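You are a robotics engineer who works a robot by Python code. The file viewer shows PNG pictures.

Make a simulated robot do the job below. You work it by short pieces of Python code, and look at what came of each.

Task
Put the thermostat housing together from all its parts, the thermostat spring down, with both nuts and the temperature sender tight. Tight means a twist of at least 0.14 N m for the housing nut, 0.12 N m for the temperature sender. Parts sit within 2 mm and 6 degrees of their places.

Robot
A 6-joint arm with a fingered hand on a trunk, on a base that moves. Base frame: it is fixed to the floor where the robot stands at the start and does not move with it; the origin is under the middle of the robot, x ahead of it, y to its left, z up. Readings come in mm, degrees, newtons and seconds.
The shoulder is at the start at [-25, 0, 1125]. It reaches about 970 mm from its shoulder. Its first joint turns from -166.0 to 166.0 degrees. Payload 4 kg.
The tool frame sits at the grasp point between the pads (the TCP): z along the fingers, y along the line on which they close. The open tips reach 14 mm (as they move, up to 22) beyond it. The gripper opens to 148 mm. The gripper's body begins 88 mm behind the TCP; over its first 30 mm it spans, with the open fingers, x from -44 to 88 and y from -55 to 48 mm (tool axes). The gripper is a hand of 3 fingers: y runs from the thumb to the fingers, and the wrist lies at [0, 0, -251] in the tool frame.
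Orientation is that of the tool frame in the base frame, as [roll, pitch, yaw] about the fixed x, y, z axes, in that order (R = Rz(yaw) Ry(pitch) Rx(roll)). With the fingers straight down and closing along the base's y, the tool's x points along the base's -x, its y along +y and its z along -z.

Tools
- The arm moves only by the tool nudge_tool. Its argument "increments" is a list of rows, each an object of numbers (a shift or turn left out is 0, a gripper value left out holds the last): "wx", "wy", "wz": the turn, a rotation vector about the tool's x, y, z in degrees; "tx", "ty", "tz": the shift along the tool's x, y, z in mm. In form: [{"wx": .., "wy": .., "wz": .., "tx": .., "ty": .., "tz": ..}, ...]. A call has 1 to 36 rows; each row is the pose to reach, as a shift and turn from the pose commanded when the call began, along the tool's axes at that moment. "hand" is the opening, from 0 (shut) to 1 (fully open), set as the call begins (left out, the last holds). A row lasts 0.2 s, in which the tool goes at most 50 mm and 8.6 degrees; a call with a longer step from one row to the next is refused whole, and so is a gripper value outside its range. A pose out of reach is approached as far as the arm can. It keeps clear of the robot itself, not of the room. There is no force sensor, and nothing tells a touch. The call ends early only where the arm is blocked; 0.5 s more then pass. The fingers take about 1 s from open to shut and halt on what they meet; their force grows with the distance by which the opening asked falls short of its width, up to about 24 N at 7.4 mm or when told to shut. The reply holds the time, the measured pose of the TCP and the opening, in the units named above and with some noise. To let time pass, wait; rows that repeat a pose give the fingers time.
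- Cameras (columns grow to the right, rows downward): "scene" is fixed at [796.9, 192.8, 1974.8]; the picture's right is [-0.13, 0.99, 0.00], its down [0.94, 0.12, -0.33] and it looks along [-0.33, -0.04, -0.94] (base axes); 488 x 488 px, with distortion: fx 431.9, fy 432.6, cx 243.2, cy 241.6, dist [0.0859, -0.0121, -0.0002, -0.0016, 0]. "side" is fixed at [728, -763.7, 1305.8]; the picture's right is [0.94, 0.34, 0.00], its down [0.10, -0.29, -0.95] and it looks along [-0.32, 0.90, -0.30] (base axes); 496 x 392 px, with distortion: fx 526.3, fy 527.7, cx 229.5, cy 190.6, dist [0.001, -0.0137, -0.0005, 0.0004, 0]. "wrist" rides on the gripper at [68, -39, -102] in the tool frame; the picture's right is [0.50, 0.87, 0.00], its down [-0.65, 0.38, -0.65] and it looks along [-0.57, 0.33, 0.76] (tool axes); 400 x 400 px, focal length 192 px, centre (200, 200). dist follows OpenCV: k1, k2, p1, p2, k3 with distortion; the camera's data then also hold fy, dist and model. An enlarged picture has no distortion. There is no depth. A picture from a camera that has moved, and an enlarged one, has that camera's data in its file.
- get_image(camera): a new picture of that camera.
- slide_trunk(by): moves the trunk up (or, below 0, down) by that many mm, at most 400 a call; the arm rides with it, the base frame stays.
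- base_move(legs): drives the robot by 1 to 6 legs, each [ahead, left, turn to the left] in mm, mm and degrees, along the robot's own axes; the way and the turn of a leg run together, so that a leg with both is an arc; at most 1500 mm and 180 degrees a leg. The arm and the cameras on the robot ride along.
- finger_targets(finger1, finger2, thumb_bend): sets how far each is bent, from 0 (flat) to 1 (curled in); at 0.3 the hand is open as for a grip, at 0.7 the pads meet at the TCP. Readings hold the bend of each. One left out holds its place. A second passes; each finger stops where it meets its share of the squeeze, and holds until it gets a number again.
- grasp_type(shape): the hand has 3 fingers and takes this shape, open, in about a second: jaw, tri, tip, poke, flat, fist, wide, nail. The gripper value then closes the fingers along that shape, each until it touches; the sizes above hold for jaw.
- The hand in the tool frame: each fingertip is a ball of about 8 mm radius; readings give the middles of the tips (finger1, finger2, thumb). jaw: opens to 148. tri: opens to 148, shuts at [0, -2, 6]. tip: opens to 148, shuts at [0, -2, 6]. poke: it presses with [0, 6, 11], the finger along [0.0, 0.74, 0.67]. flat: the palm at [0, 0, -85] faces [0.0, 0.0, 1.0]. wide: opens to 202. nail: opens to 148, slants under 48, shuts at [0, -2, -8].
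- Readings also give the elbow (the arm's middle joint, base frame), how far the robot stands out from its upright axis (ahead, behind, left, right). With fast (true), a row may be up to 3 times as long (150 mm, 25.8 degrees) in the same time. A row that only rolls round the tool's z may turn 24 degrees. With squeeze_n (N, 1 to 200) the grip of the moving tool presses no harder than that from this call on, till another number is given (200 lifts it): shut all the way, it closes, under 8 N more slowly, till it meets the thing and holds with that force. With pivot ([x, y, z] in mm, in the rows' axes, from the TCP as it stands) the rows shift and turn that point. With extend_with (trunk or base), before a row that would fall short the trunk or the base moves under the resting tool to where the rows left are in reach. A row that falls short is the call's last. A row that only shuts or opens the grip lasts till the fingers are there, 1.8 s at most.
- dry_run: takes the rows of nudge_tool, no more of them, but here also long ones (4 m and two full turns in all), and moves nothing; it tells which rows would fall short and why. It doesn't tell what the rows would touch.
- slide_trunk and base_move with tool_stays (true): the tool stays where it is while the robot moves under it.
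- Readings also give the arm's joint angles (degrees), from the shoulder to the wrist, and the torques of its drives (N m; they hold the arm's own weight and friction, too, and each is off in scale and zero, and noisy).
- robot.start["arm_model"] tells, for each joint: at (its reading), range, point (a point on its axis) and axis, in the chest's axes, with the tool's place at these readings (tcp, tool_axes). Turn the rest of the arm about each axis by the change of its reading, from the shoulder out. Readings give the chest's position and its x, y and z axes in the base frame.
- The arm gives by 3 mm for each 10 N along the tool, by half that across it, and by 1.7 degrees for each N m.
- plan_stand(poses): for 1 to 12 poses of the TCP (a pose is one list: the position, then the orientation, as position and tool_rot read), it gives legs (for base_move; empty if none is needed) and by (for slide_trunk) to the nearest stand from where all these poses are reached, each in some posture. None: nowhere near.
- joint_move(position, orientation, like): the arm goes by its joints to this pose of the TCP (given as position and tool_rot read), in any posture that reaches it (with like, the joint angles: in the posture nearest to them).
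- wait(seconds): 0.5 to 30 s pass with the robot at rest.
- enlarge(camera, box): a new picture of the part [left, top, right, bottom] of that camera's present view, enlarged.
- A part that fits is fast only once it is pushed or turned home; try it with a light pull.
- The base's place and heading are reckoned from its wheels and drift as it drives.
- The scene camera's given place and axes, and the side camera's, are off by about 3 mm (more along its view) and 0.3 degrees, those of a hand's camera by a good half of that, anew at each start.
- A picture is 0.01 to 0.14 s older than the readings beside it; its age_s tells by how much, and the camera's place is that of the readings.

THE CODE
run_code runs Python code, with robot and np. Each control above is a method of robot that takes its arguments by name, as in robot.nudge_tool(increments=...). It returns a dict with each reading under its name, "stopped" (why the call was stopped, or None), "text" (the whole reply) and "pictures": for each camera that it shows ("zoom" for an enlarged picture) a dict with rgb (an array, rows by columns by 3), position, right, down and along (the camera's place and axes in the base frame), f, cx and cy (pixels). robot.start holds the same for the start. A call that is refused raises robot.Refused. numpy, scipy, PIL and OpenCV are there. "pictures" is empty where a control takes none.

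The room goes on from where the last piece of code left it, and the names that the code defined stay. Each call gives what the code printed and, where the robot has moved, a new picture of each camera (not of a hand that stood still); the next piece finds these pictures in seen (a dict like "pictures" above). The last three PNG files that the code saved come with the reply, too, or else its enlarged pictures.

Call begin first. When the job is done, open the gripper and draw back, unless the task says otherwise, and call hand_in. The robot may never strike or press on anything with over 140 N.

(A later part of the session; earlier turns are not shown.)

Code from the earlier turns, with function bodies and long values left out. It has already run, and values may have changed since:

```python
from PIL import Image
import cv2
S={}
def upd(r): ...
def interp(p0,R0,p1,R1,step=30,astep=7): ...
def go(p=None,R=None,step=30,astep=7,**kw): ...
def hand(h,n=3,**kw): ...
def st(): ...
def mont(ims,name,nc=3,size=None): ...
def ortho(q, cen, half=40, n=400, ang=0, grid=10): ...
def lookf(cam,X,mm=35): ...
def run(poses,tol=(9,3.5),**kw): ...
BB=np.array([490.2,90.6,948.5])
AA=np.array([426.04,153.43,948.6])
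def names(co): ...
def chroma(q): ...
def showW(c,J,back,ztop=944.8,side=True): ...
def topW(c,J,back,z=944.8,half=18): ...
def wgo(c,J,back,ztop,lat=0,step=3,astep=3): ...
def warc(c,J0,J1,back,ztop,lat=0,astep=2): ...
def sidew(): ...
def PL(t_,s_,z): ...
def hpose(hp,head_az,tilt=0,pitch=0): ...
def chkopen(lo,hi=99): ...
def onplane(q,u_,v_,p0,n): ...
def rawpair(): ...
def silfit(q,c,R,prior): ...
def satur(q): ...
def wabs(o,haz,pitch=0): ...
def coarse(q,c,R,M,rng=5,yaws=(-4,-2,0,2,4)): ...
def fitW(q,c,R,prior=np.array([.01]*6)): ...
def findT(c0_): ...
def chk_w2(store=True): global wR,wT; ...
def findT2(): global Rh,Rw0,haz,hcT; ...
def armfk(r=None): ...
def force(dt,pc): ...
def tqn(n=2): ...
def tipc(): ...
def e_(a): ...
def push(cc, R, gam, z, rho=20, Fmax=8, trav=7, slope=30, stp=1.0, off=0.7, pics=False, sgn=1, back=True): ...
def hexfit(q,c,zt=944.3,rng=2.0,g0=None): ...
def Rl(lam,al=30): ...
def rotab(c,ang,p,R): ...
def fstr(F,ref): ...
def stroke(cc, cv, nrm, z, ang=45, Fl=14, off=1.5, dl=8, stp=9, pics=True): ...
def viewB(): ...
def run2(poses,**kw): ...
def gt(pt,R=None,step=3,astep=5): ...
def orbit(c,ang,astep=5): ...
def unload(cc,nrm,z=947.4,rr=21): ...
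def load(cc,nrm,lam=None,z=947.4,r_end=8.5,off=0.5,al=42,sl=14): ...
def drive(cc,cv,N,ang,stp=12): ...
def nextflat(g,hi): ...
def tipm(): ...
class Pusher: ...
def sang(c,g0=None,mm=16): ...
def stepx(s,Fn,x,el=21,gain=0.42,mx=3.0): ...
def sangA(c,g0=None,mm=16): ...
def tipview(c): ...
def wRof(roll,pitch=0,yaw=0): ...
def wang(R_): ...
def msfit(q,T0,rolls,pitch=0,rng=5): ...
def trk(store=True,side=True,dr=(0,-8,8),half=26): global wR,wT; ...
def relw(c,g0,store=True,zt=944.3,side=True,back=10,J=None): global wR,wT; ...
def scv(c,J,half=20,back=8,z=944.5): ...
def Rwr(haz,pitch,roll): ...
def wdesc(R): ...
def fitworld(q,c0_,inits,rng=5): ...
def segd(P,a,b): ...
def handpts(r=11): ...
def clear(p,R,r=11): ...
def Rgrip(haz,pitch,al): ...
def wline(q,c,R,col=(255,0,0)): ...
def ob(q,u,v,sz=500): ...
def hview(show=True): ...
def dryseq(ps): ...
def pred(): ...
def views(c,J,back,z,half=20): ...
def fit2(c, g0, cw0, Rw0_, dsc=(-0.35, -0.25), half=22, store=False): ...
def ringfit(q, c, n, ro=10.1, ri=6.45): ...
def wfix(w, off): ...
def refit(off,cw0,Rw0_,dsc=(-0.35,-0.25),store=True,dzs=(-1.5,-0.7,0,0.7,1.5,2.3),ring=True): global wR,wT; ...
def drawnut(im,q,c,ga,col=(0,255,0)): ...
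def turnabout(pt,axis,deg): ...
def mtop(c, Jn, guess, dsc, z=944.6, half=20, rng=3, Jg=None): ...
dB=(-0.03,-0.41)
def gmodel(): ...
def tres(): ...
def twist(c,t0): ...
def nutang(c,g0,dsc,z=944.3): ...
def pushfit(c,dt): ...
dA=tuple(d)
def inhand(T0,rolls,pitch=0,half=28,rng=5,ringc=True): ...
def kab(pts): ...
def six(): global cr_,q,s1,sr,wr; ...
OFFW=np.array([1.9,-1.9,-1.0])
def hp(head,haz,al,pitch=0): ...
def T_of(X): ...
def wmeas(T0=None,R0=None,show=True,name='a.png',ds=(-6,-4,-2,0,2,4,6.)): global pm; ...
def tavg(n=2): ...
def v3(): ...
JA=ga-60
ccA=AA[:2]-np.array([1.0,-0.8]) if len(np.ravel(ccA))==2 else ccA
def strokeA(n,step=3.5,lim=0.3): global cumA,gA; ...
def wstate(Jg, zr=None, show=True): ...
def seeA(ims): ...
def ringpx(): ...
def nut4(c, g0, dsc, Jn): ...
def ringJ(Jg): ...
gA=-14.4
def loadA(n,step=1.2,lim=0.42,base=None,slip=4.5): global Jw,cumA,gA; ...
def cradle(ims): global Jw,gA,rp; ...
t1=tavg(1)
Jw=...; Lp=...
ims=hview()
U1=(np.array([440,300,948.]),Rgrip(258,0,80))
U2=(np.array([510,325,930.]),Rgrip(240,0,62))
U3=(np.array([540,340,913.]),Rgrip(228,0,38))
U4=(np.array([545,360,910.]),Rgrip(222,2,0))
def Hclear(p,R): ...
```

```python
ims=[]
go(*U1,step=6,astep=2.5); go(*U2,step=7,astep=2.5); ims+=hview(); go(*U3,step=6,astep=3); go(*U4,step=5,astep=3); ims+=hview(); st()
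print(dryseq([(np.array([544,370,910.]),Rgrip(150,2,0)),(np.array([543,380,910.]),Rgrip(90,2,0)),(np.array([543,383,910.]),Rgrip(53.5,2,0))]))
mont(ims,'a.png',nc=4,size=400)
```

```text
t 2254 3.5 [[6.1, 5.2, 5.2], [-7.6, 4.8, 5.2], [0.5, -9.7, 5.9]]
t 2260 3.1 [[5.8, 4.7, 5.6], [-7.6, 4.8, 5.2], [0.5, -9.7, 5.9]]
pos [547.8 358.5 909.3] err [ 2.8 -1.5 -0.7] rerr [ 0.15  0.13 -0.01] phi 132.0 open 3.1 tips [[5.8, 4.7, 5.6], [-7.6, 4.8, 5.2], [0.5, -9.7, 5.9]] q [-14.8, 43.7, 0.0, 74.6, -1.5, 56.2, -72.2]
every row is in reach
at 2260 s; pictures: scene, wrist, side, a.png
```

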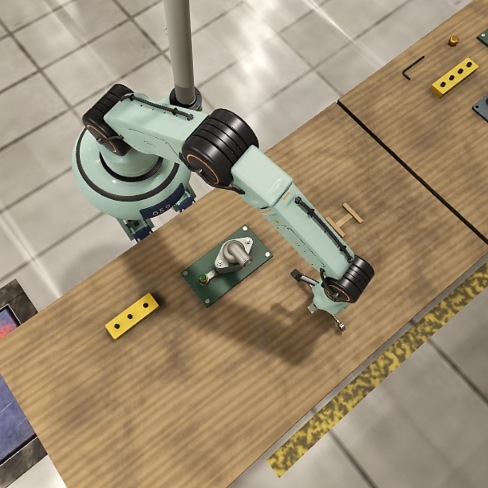

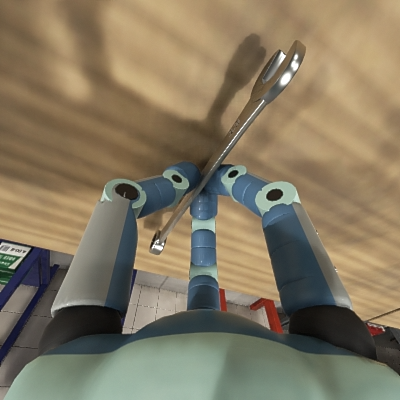

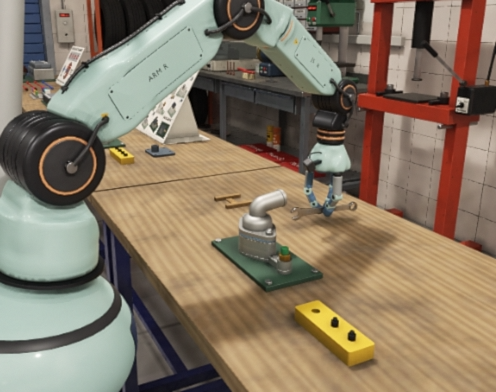

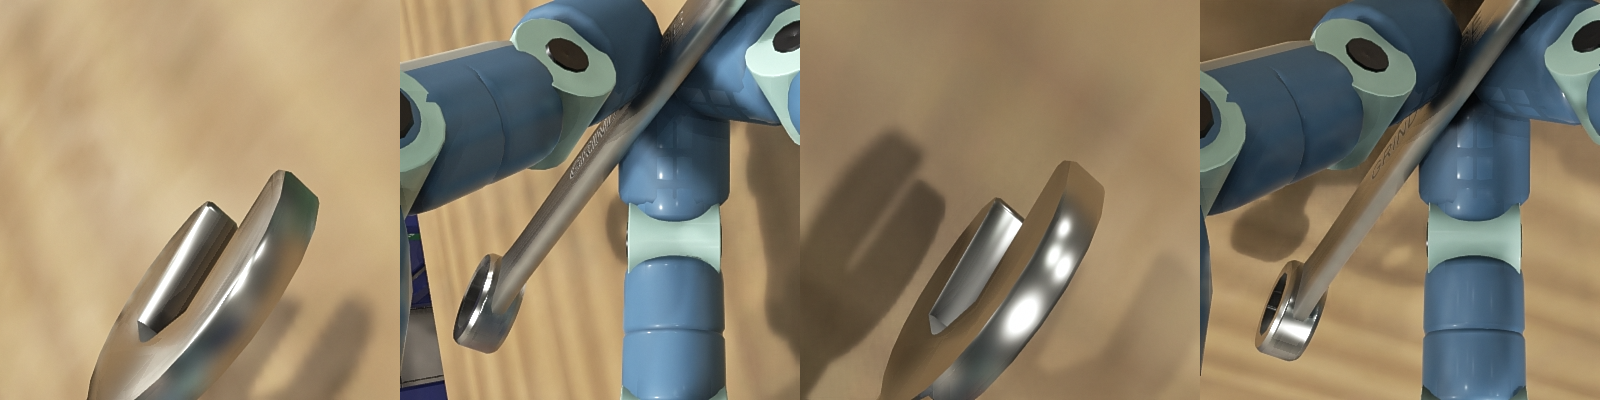

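```python
ims=[]
go([544,370,910.],Rgrip(165,2,0),step=6,astep=4); go([543,378,910.],Rgrip(110,2,0),step=6,astep=4); ims+=hview()
go([541,384,910.],Rgrip(53.5,2,0),step=6,astep=4); ims+=hview()
RH=Rgrip(53.5,2,28); hH=np.array([591.6,438.5,0])-74*e_(53.5)-6.6*e_(-36.5); hH[2]=878+11+10
pH_=hH-RH@np.array([0,-1.5,5.3])-OFFW; print(pH_,clear(pH_,RH))
go(pH_,RH,step=3,astep=3); st(); ims+=hview()
wT=np.array([73.8,-3.5,5.3])
hc=S['pm']+S['R']@wT; rc=S['pm']+S['R']@np.array([-74.8,-7,5.5])
mont(ims,'b.png',nc=6,size=300)
mont([lookf('side',hc-[0,0,6],30),lookf('side',S['pm']-[0,0,10],30),lookf('side',rc-[0,0,6],30),lookf('scene',S['pm'],100),lookf('side',S['pm'],100)],'a.png',nc=3,size=500)
```

```text
t 2266 2.6 [[6.2, 4.8, 4.6], [-7.6, 4.8, 5.2], [0.5, -11.1, 7.2]]
t 2270 2.2 [[5.6, 4.8, 5.4], [-7.6, 4.8, 5.2], [0.5, -11.1, 7.2]]
[543.36 382.46 903.97] bench/f2 8 pipe/palm 141 plate/f2 154 flange/palm 182
pos [546.3 379.6 904. ] err [ 2.94 -2.86  0.03] rerr [-0.1  0.2 -0.2] phi -35.7 open 2.2 tips [[6.2, 5.5, 5.5], [-7.2, 6.2, 4.7], [0.4, -10.5, 6.9]] q [-5.0, 46.6, 0.0, 74.9, 33.8, 56.3, 65.2]
t 2273 2.2 [[6.2, 5.5, 5.5], [-7.2, 6.2, 4.7], [0.4, -10.5, 6.9]]
at 2273 s; pictures: scene, wrist, side, b.png, a.png
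```

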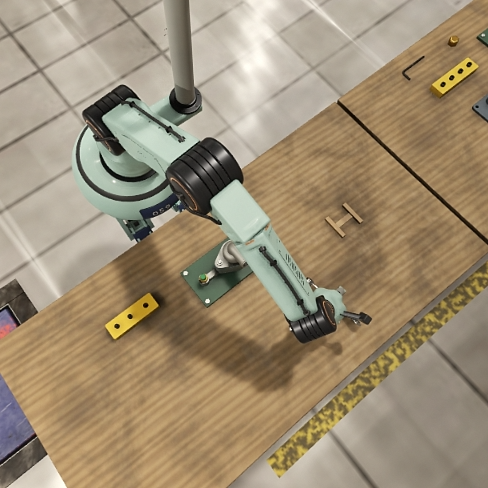

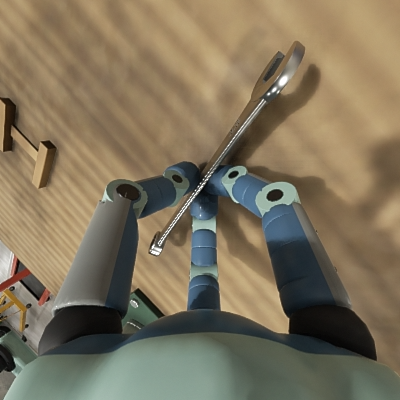

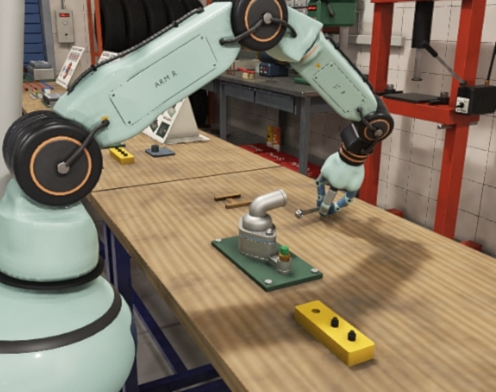

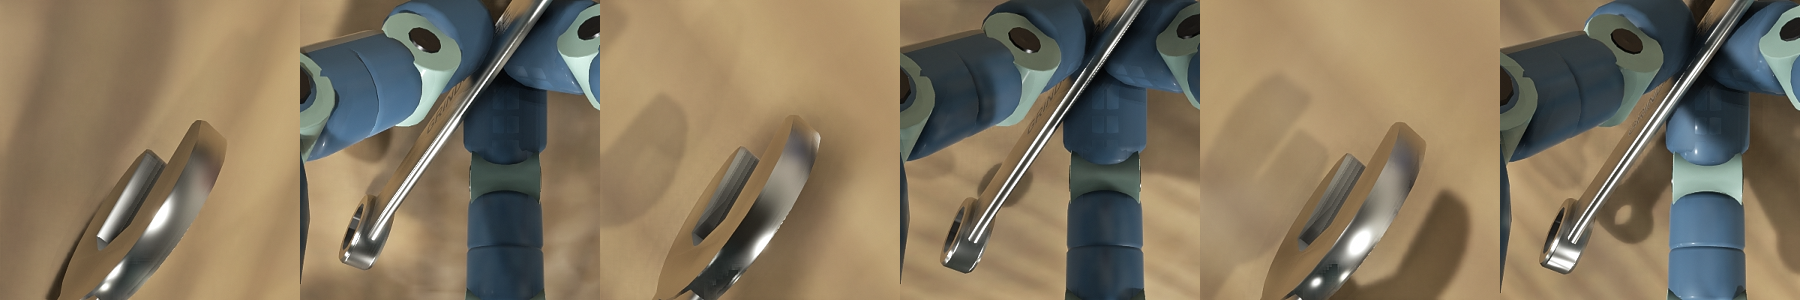

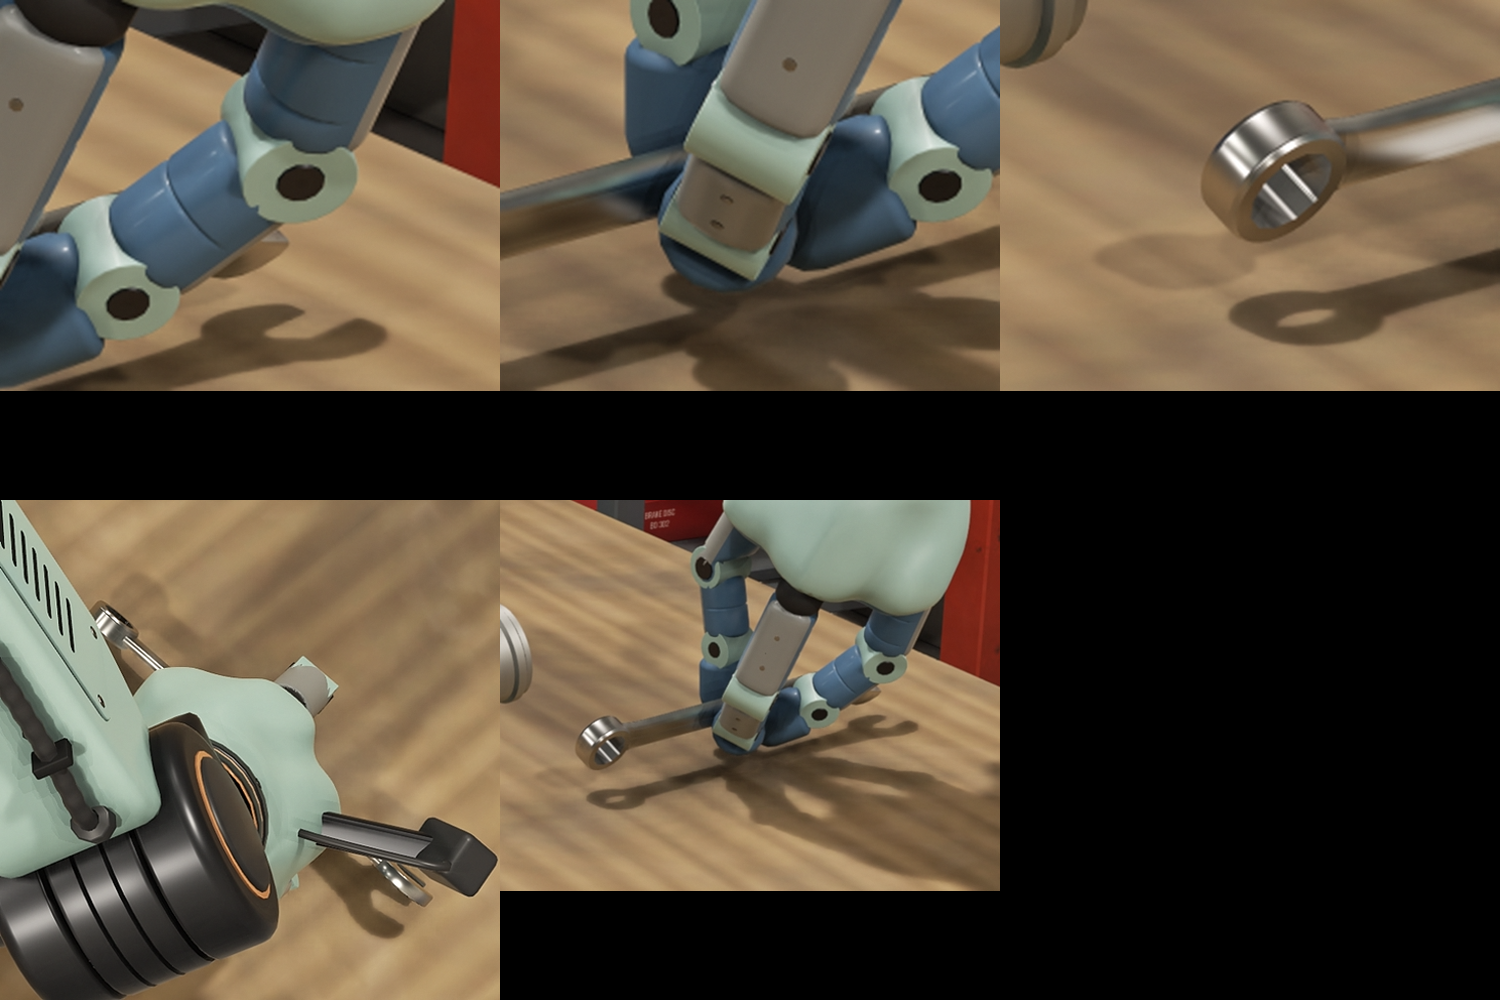

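```python
RH=Rgrip(53.5,1.5,33); go(S['p']+[0,0,-2],RH,step=1,astep=1.5); print(clear(S['p'],S['R'])); t0=tavg(1); ims=[]
def v4():
    rc=S['pm']+S['R']@np.array([-74.8,-7,5.5])
    return [lookf('side',S['pm']-[0,0,12],32)['rgb'],lookf('side',rc-[0,0,6],32)['rgb'],robot.get_image(camera='wrist')['pictures']['wrist']['rgb']]
for dz in (1.5,1.2,1.0):
    go(S['p']-[0,0,dz],step=0.8); F=force(tavg(1)-t0,S['pm'])[0]; print(F,S['pm'],S['r']['fingertips']); ims+=v4()
    if F[2]<-1.5: break
mont(ims,'a.png',nc=3,size=450)
```

```text
bench/f2 6 pipe/palm 140 plate/f2 154 flange/palm 180
[-0.03  0.21 -0.12] [547.3 381.  898.8] [[6.0, 4.7, 5.0], [-7.1, 4.9, 5.2], [0.4, -10.5, 6.9]]
[0.01 0.27 0.07] [545.1 380.9 898.5] [[6.0, 4.7, 5.0], [-7.1, 4.9, 5.2], [-0.1, -11.1, 6.6]]
[ 0.01  0.39 -0.13] [546.4 381.5 898.7] [[6.0, 4.7, 5.0], [-7.1, 4.9, 5.2], [-0.1, -11.1, 6.6]]
at 2278 s; pictures: scene, wrist, side, a.png
```

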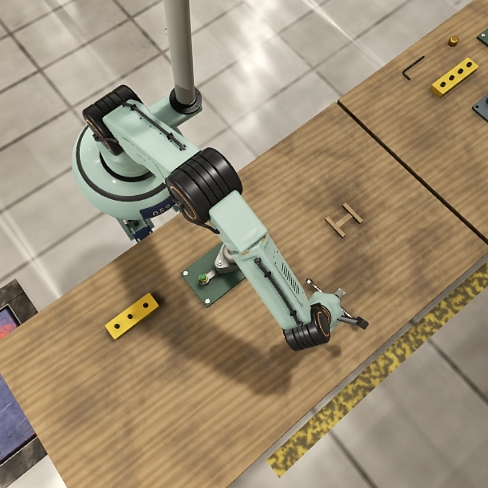

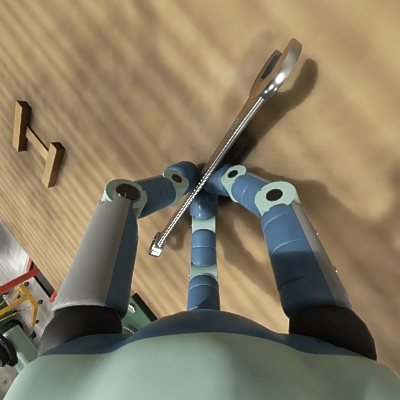

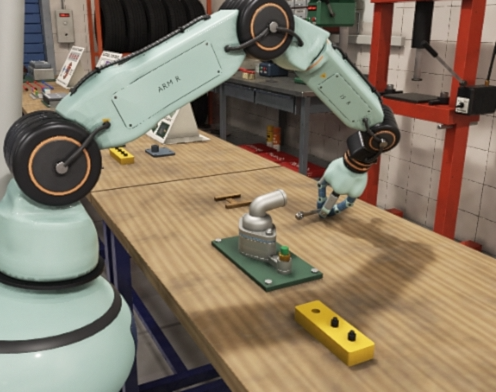

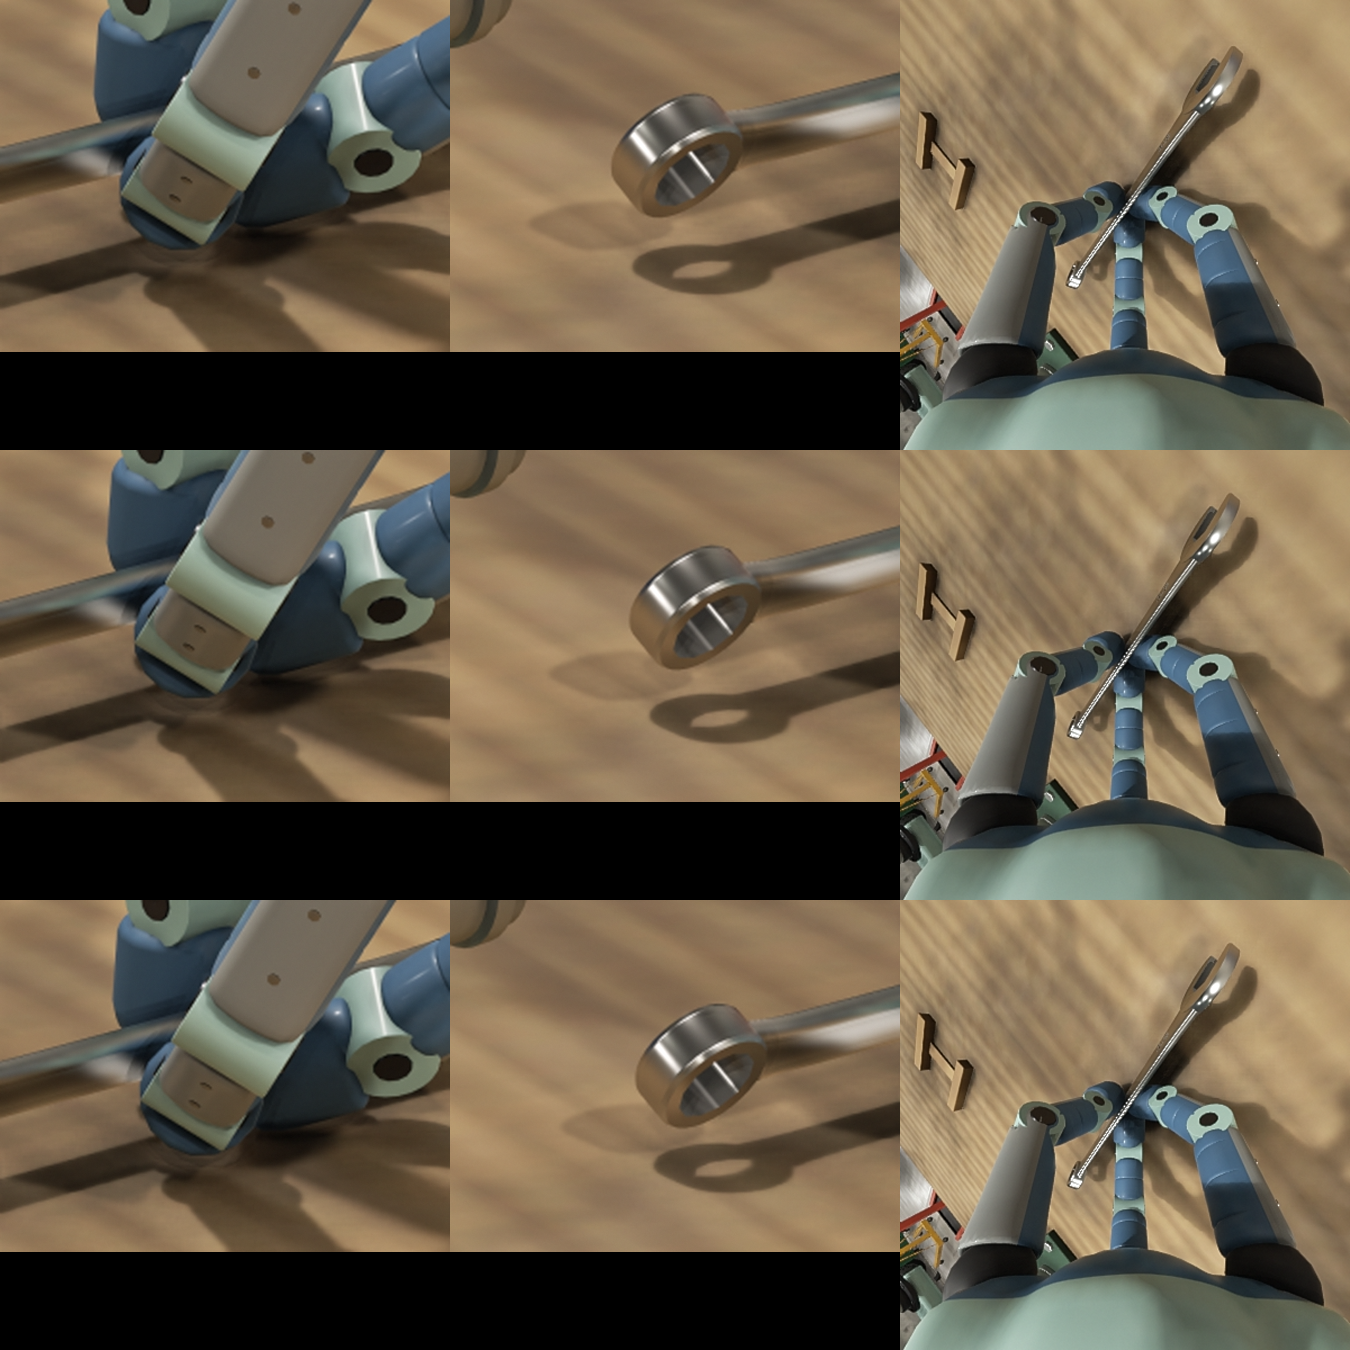

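```python
ims=[]
hand(8/148,n=3); F=force(tavg(1)-t0,S['pm'])[0]; print(F,S['r']['opening'],S['r']['fingertips']); ims+=v4()
go(S['p']+[0,0,0.8],step=0.8); hand(14/148,n=3); F=force(tavg(1)-t0,S['pm'])[0]; print(F,S['r']['opening'],S['r']['fingertips']); ims+=v4()
mont(ims,'a.png',nc=3,size=450)
```

```text
[ 0.05  0.23 -0.58] 6.6 [[7.6, 6.2, 6.0], [-9.0, 5.4, 5.3], [-0.3, -14.2, 6.4]]
[-0.16  0.24 -0.6 ] 11.8 [[10.4, 8.0, 5.5], [-10.5, 8.1, 4.7], [-0.2, -17.1, 7.6]]
at 2282 s; pictures: scene, wrist, side, a.png
```

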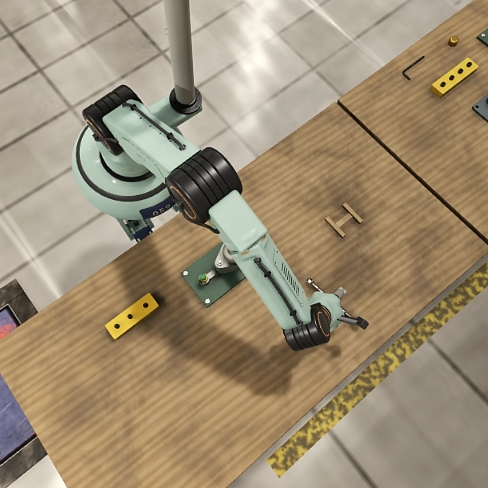

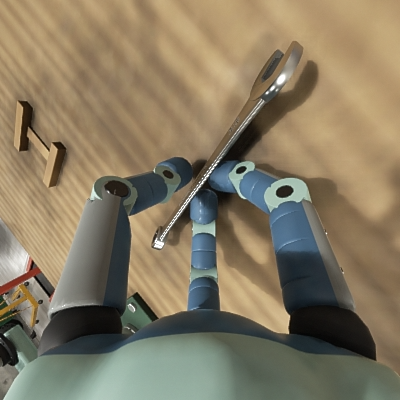

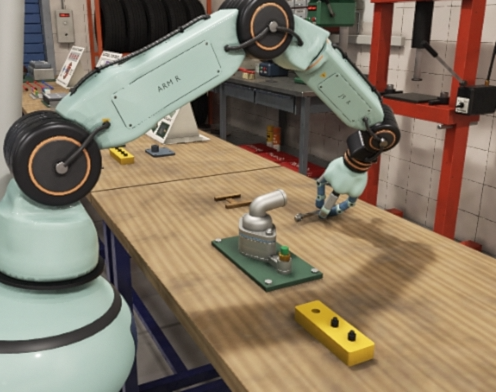

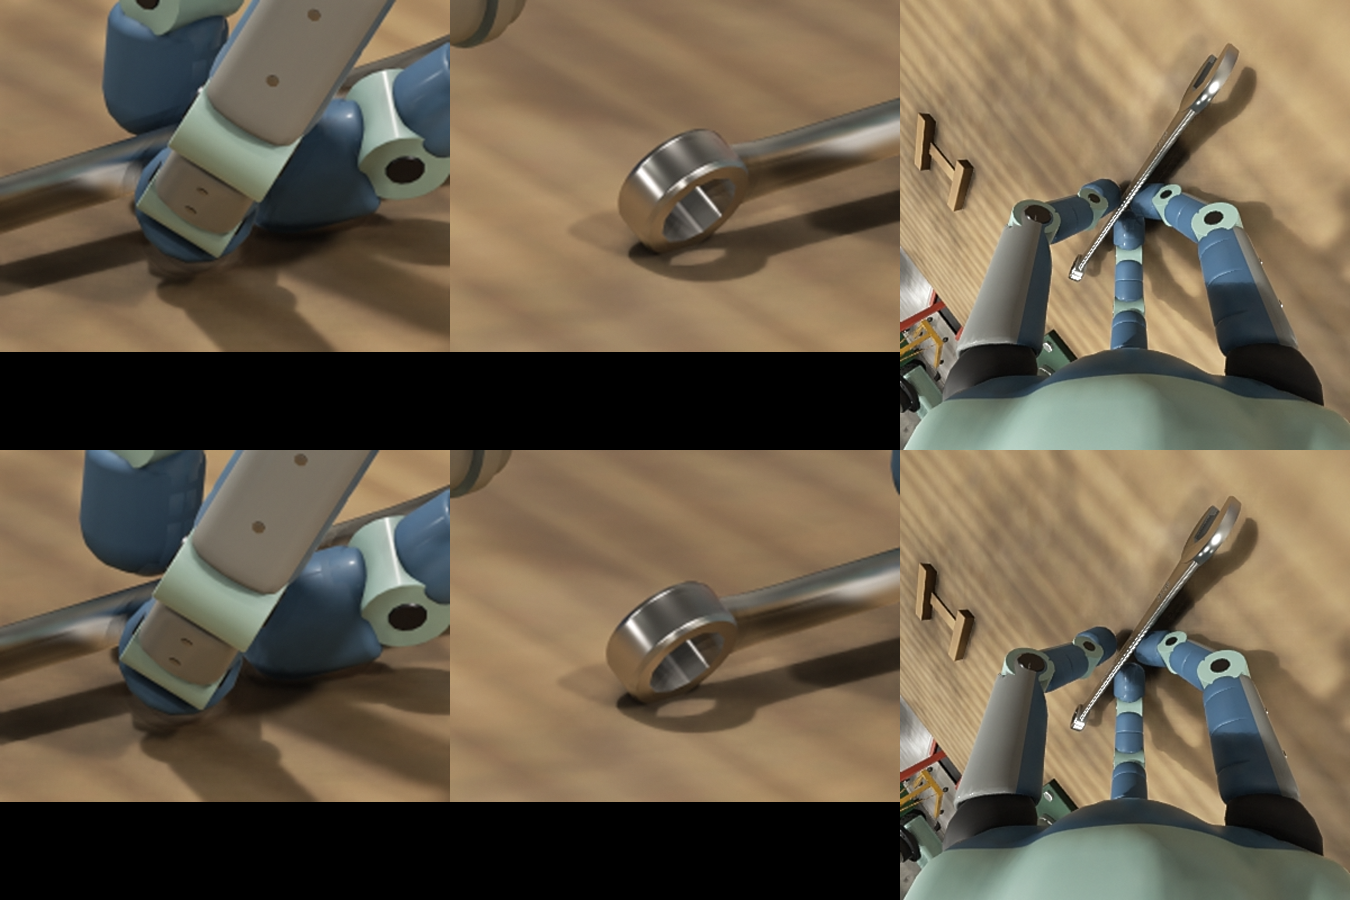

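```python
ims=[]
go(S['p']+[0,0,1.2],step=0.8); hand(20/148,n=3); F=force(tavg(1)-t0,S['pm'])[0]; print(F,S['r']['opening'],S['r']['fingertips']); ims+=v4()
for i in range(2):
    go(S['p']+4*e_(-36.5),step=0.8); F=force(tavg(1)-t0,S['pm'])[0]; print(F,S['pm']); ims+=v4()
    if np.linalg.norm(F)>3: break
mont(ims,'a.png',nc=3,size=450)
```

```text
[-0.04  0.31 -0.63] 19.5 [[15.3, 8.3, 5.8], [-14.5, 9.4, 6.5], [0.4, -18.5, 6.0]]
[-0.05  0.23 -0.82] [549.2 378.6 900.7]
[ 0.04  0.36 -0.73] [550.7 375.5 901.9]
at 2288 s; pictures: scene, wrist, side, a.png
```

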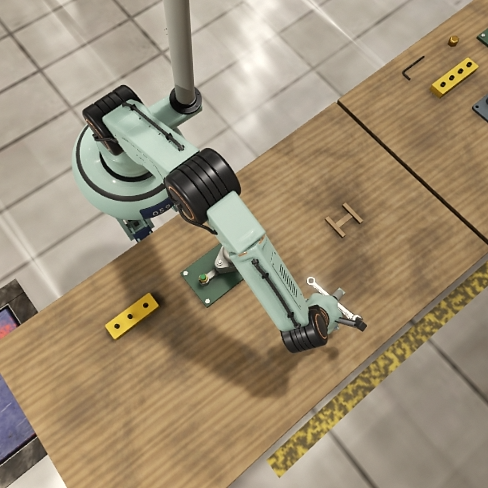

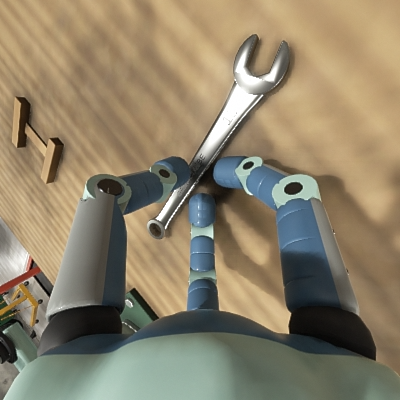

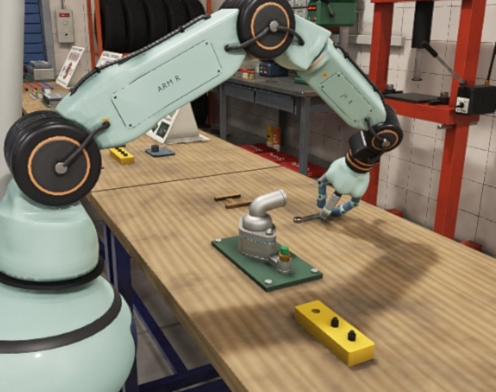

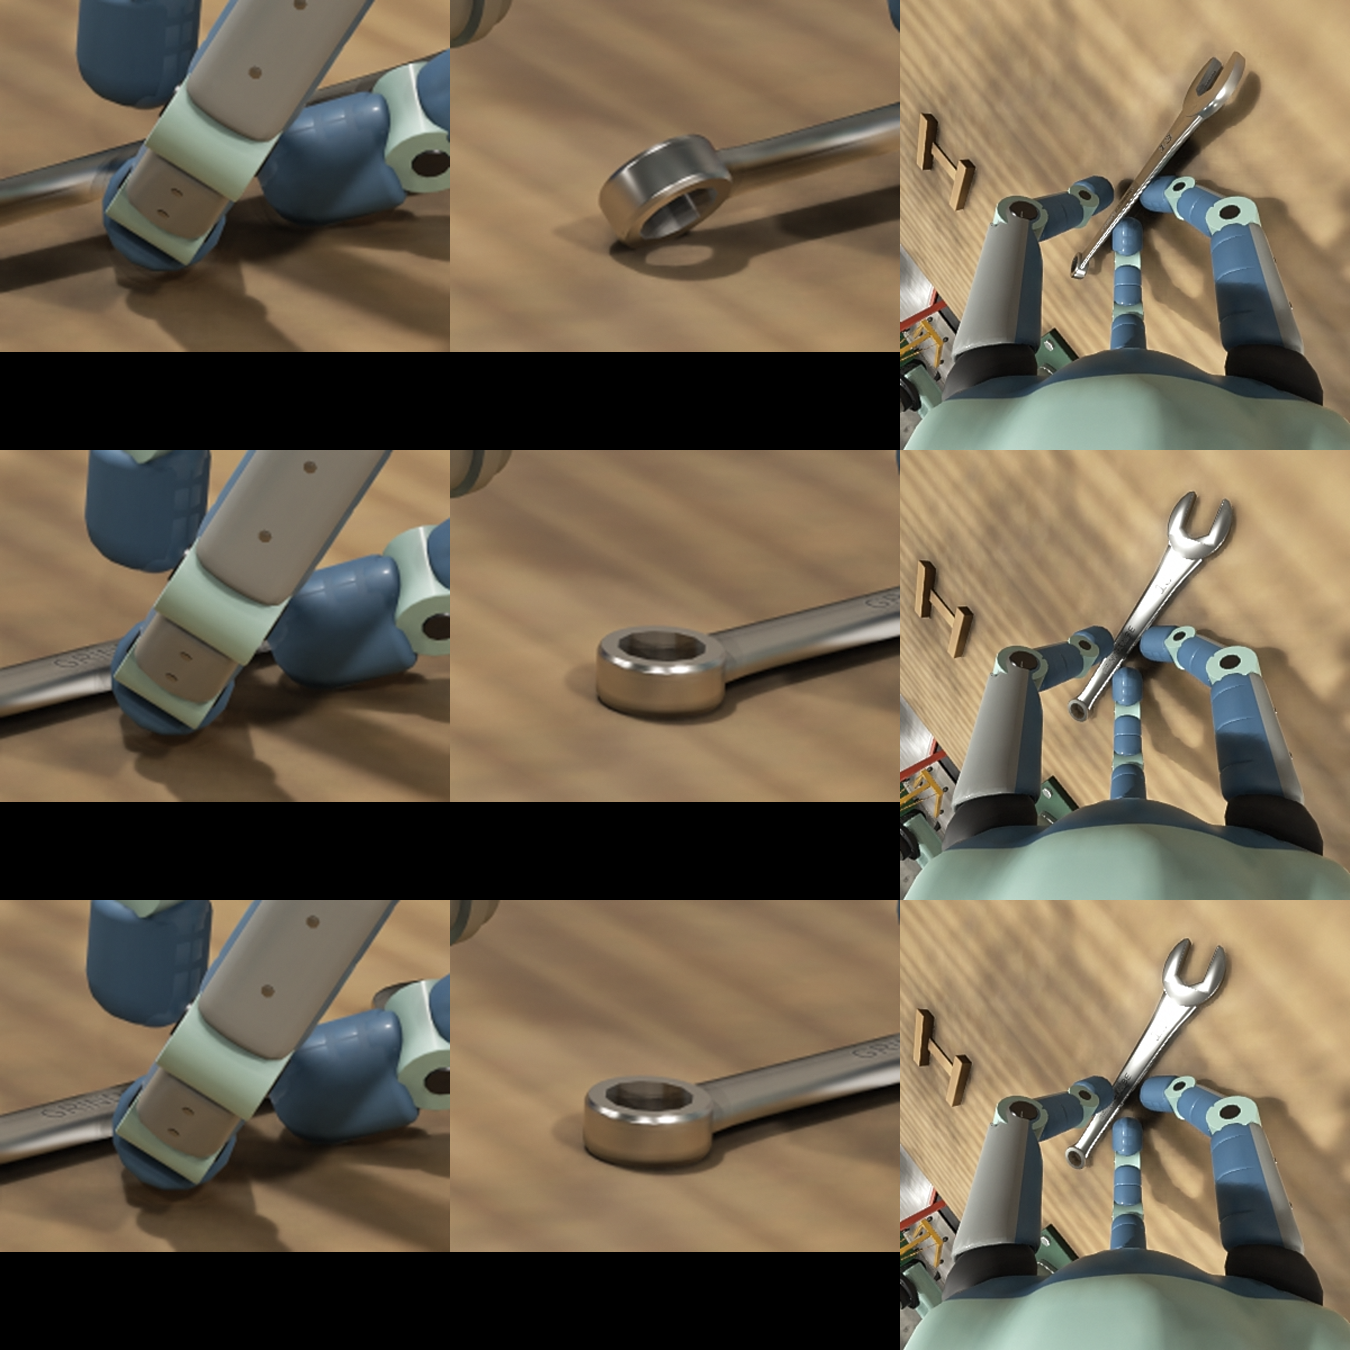

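```python
go(S['p']+[0,0,20],step=4); go([560,370,1060.],Rgrip(53.5,0,0),step=20,astep=5)
hand(1.0,n=4,squeeze_n=200)
V1=(np.array([470,380,1100.]),Rgrip(150,0,0)); V2=(np.array([400,330,1100.]),Rgrip(220,0,0))
print(dryseq([V1,V2])); go(*V1,step=25,astep=7); go(*V2,step=25,astep=7); st()
s0=robot.start['pictures']
a=robot.get_image(camera='scene')['pictures']['scene']; b=robot.get_image(camera='side')['pictures']['side']
mont([s0['scene'],a,s0['side'],b],'a.png',nc=2,size=800)
```

```text
every row is in reach
pos [ 402.5  327.8 1101.2] err [ 2.5 -2.2  1.2] rerr [-0.01 -0.14 -0.1 ] phi 129.9 open 146.7 tips [[71.4, 40.7, 6.1], [-70.6, 41.0, 5.9], [-0.3, -82.7, 6.0]] q [-28.7, 17.5, 0.0, 88.6, -4.1, 67.3, -55.5]
at 2299 s; pictures: scene, wrist, side, a.png
```

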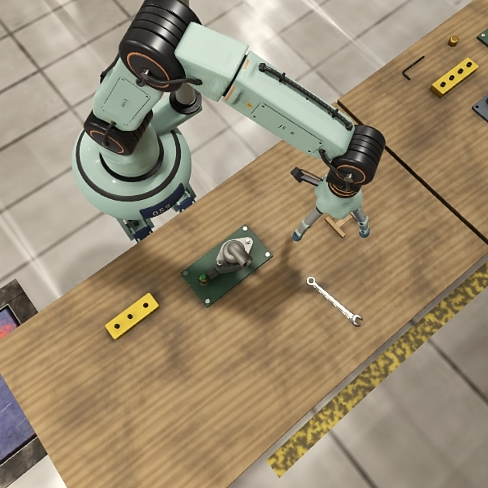

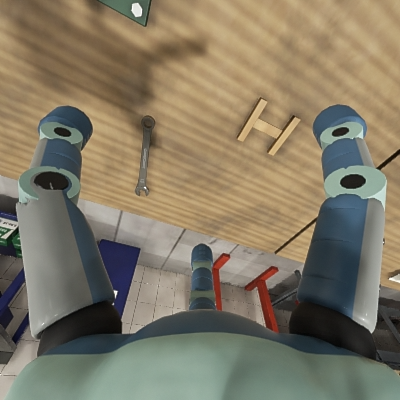

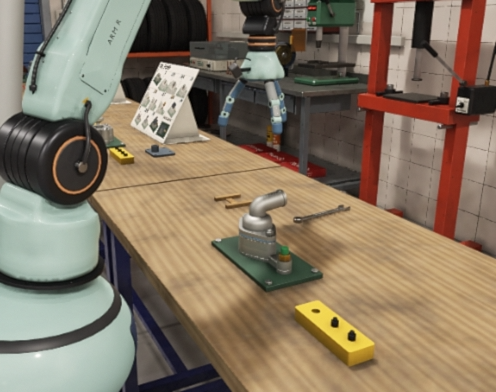

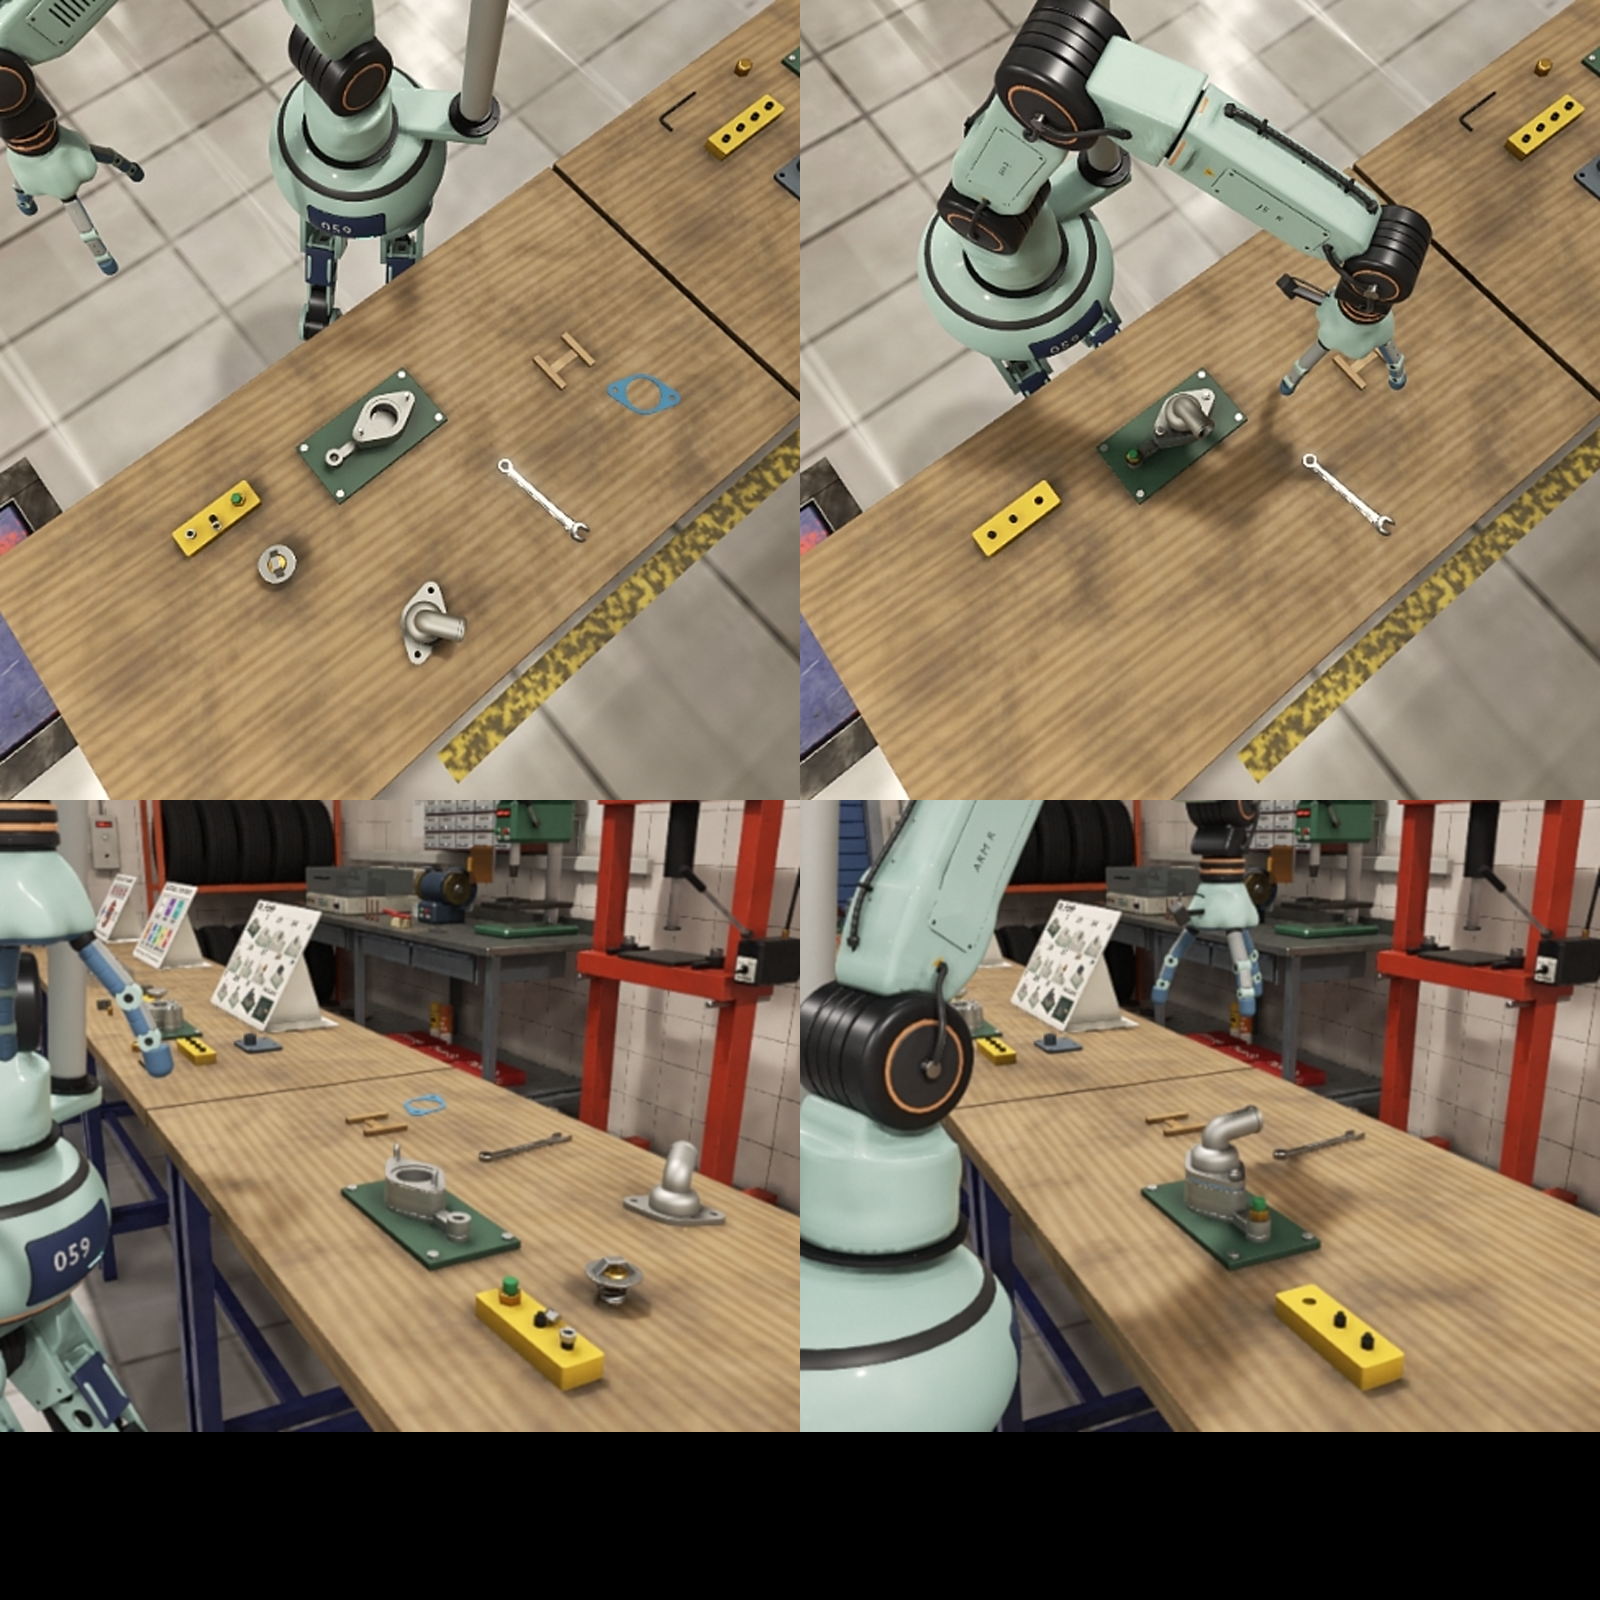

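```python
upd(robot.wait(seconds=3))
gA_,sA,iA=nutang(AA,-16,dA); gB_,sB,iB=nutang(BB,-2.75,dB); print('nut A',gA_,sA,'nut B',gB_,sB)
cen=np.array([475,105,935.])
mont([iA,iB,lookf('scene',cen,85),lookf('side',cen,75),lookf('side',np.r_[BB[:2],938],28),lookf('side',np.array([528,52.9,918.]),28)],'a.png',nc=3,size=600)
qq=lookf('scene',np.array([547,379,882.]),110); Image.fromarray(ortho(qq,np.array([547.4,378.6,884.]),100,600,53.5,10)).save('b.png')
```

```text
nut A -16.25 459.2396339329677 nut B -2.75 359.6332916285224
at 2302 s; pictures: scene, wrist, side, a.png, b.png
```

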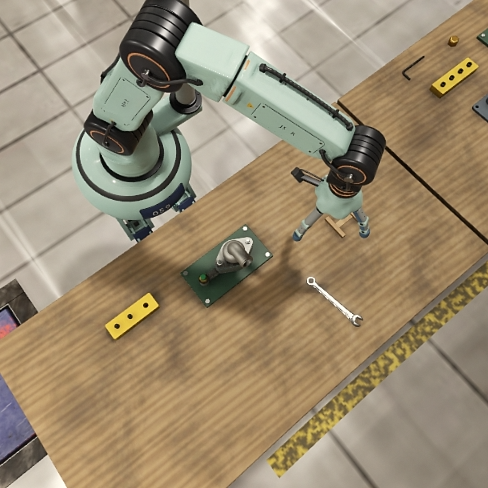

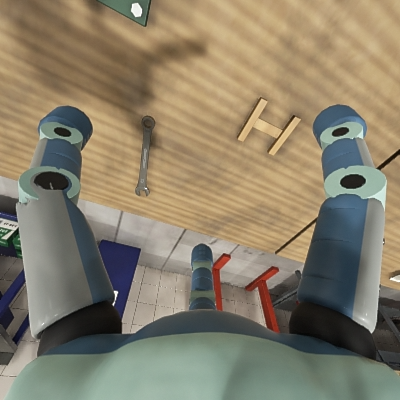

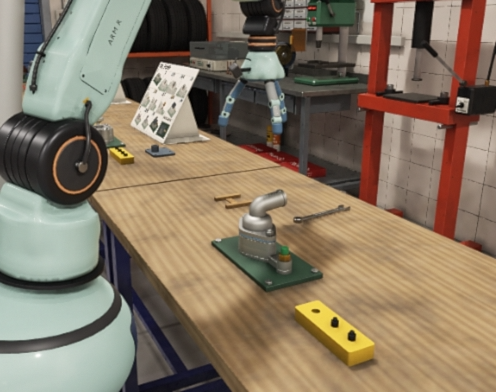

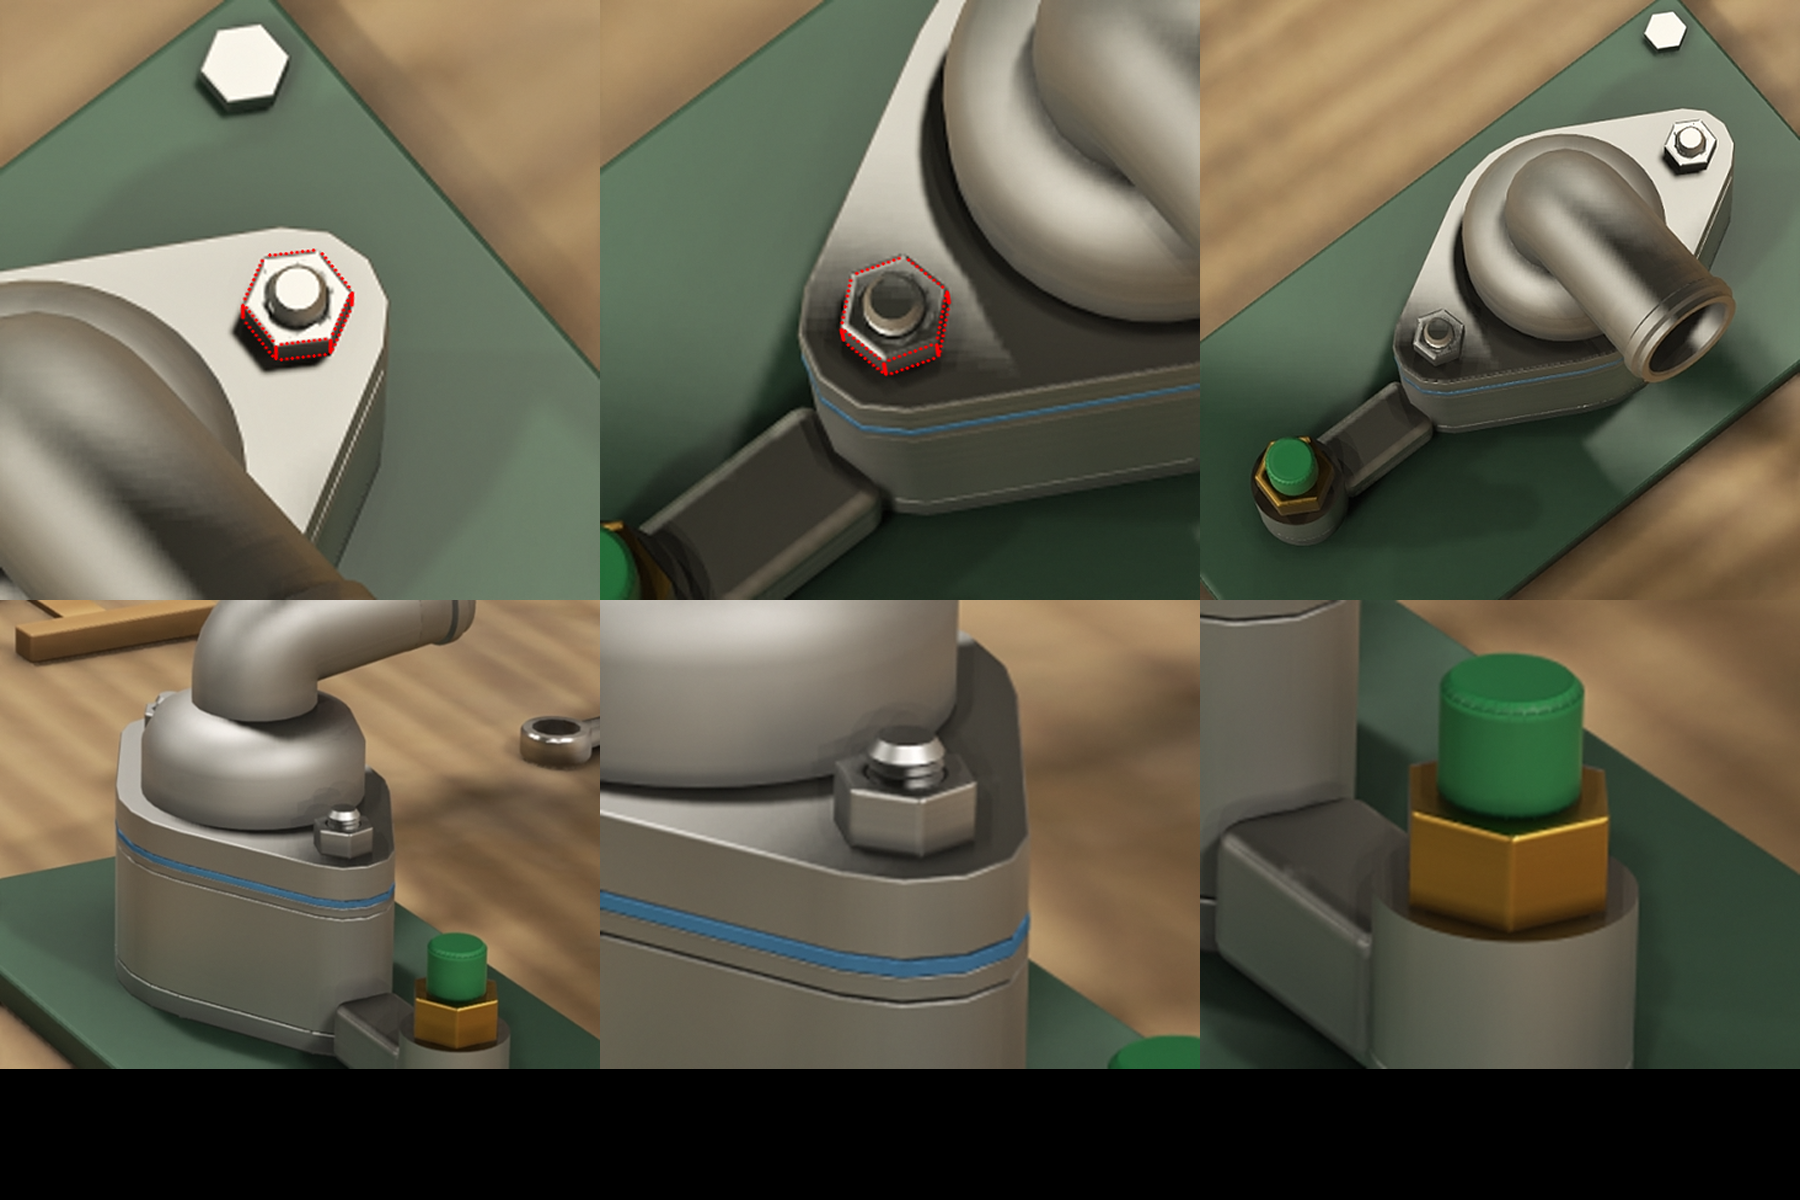

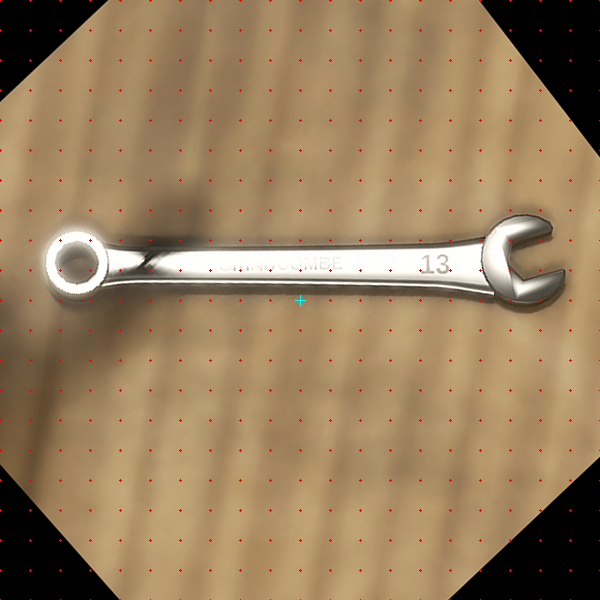

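Request:
hand_in()

```text
Handed in.
```

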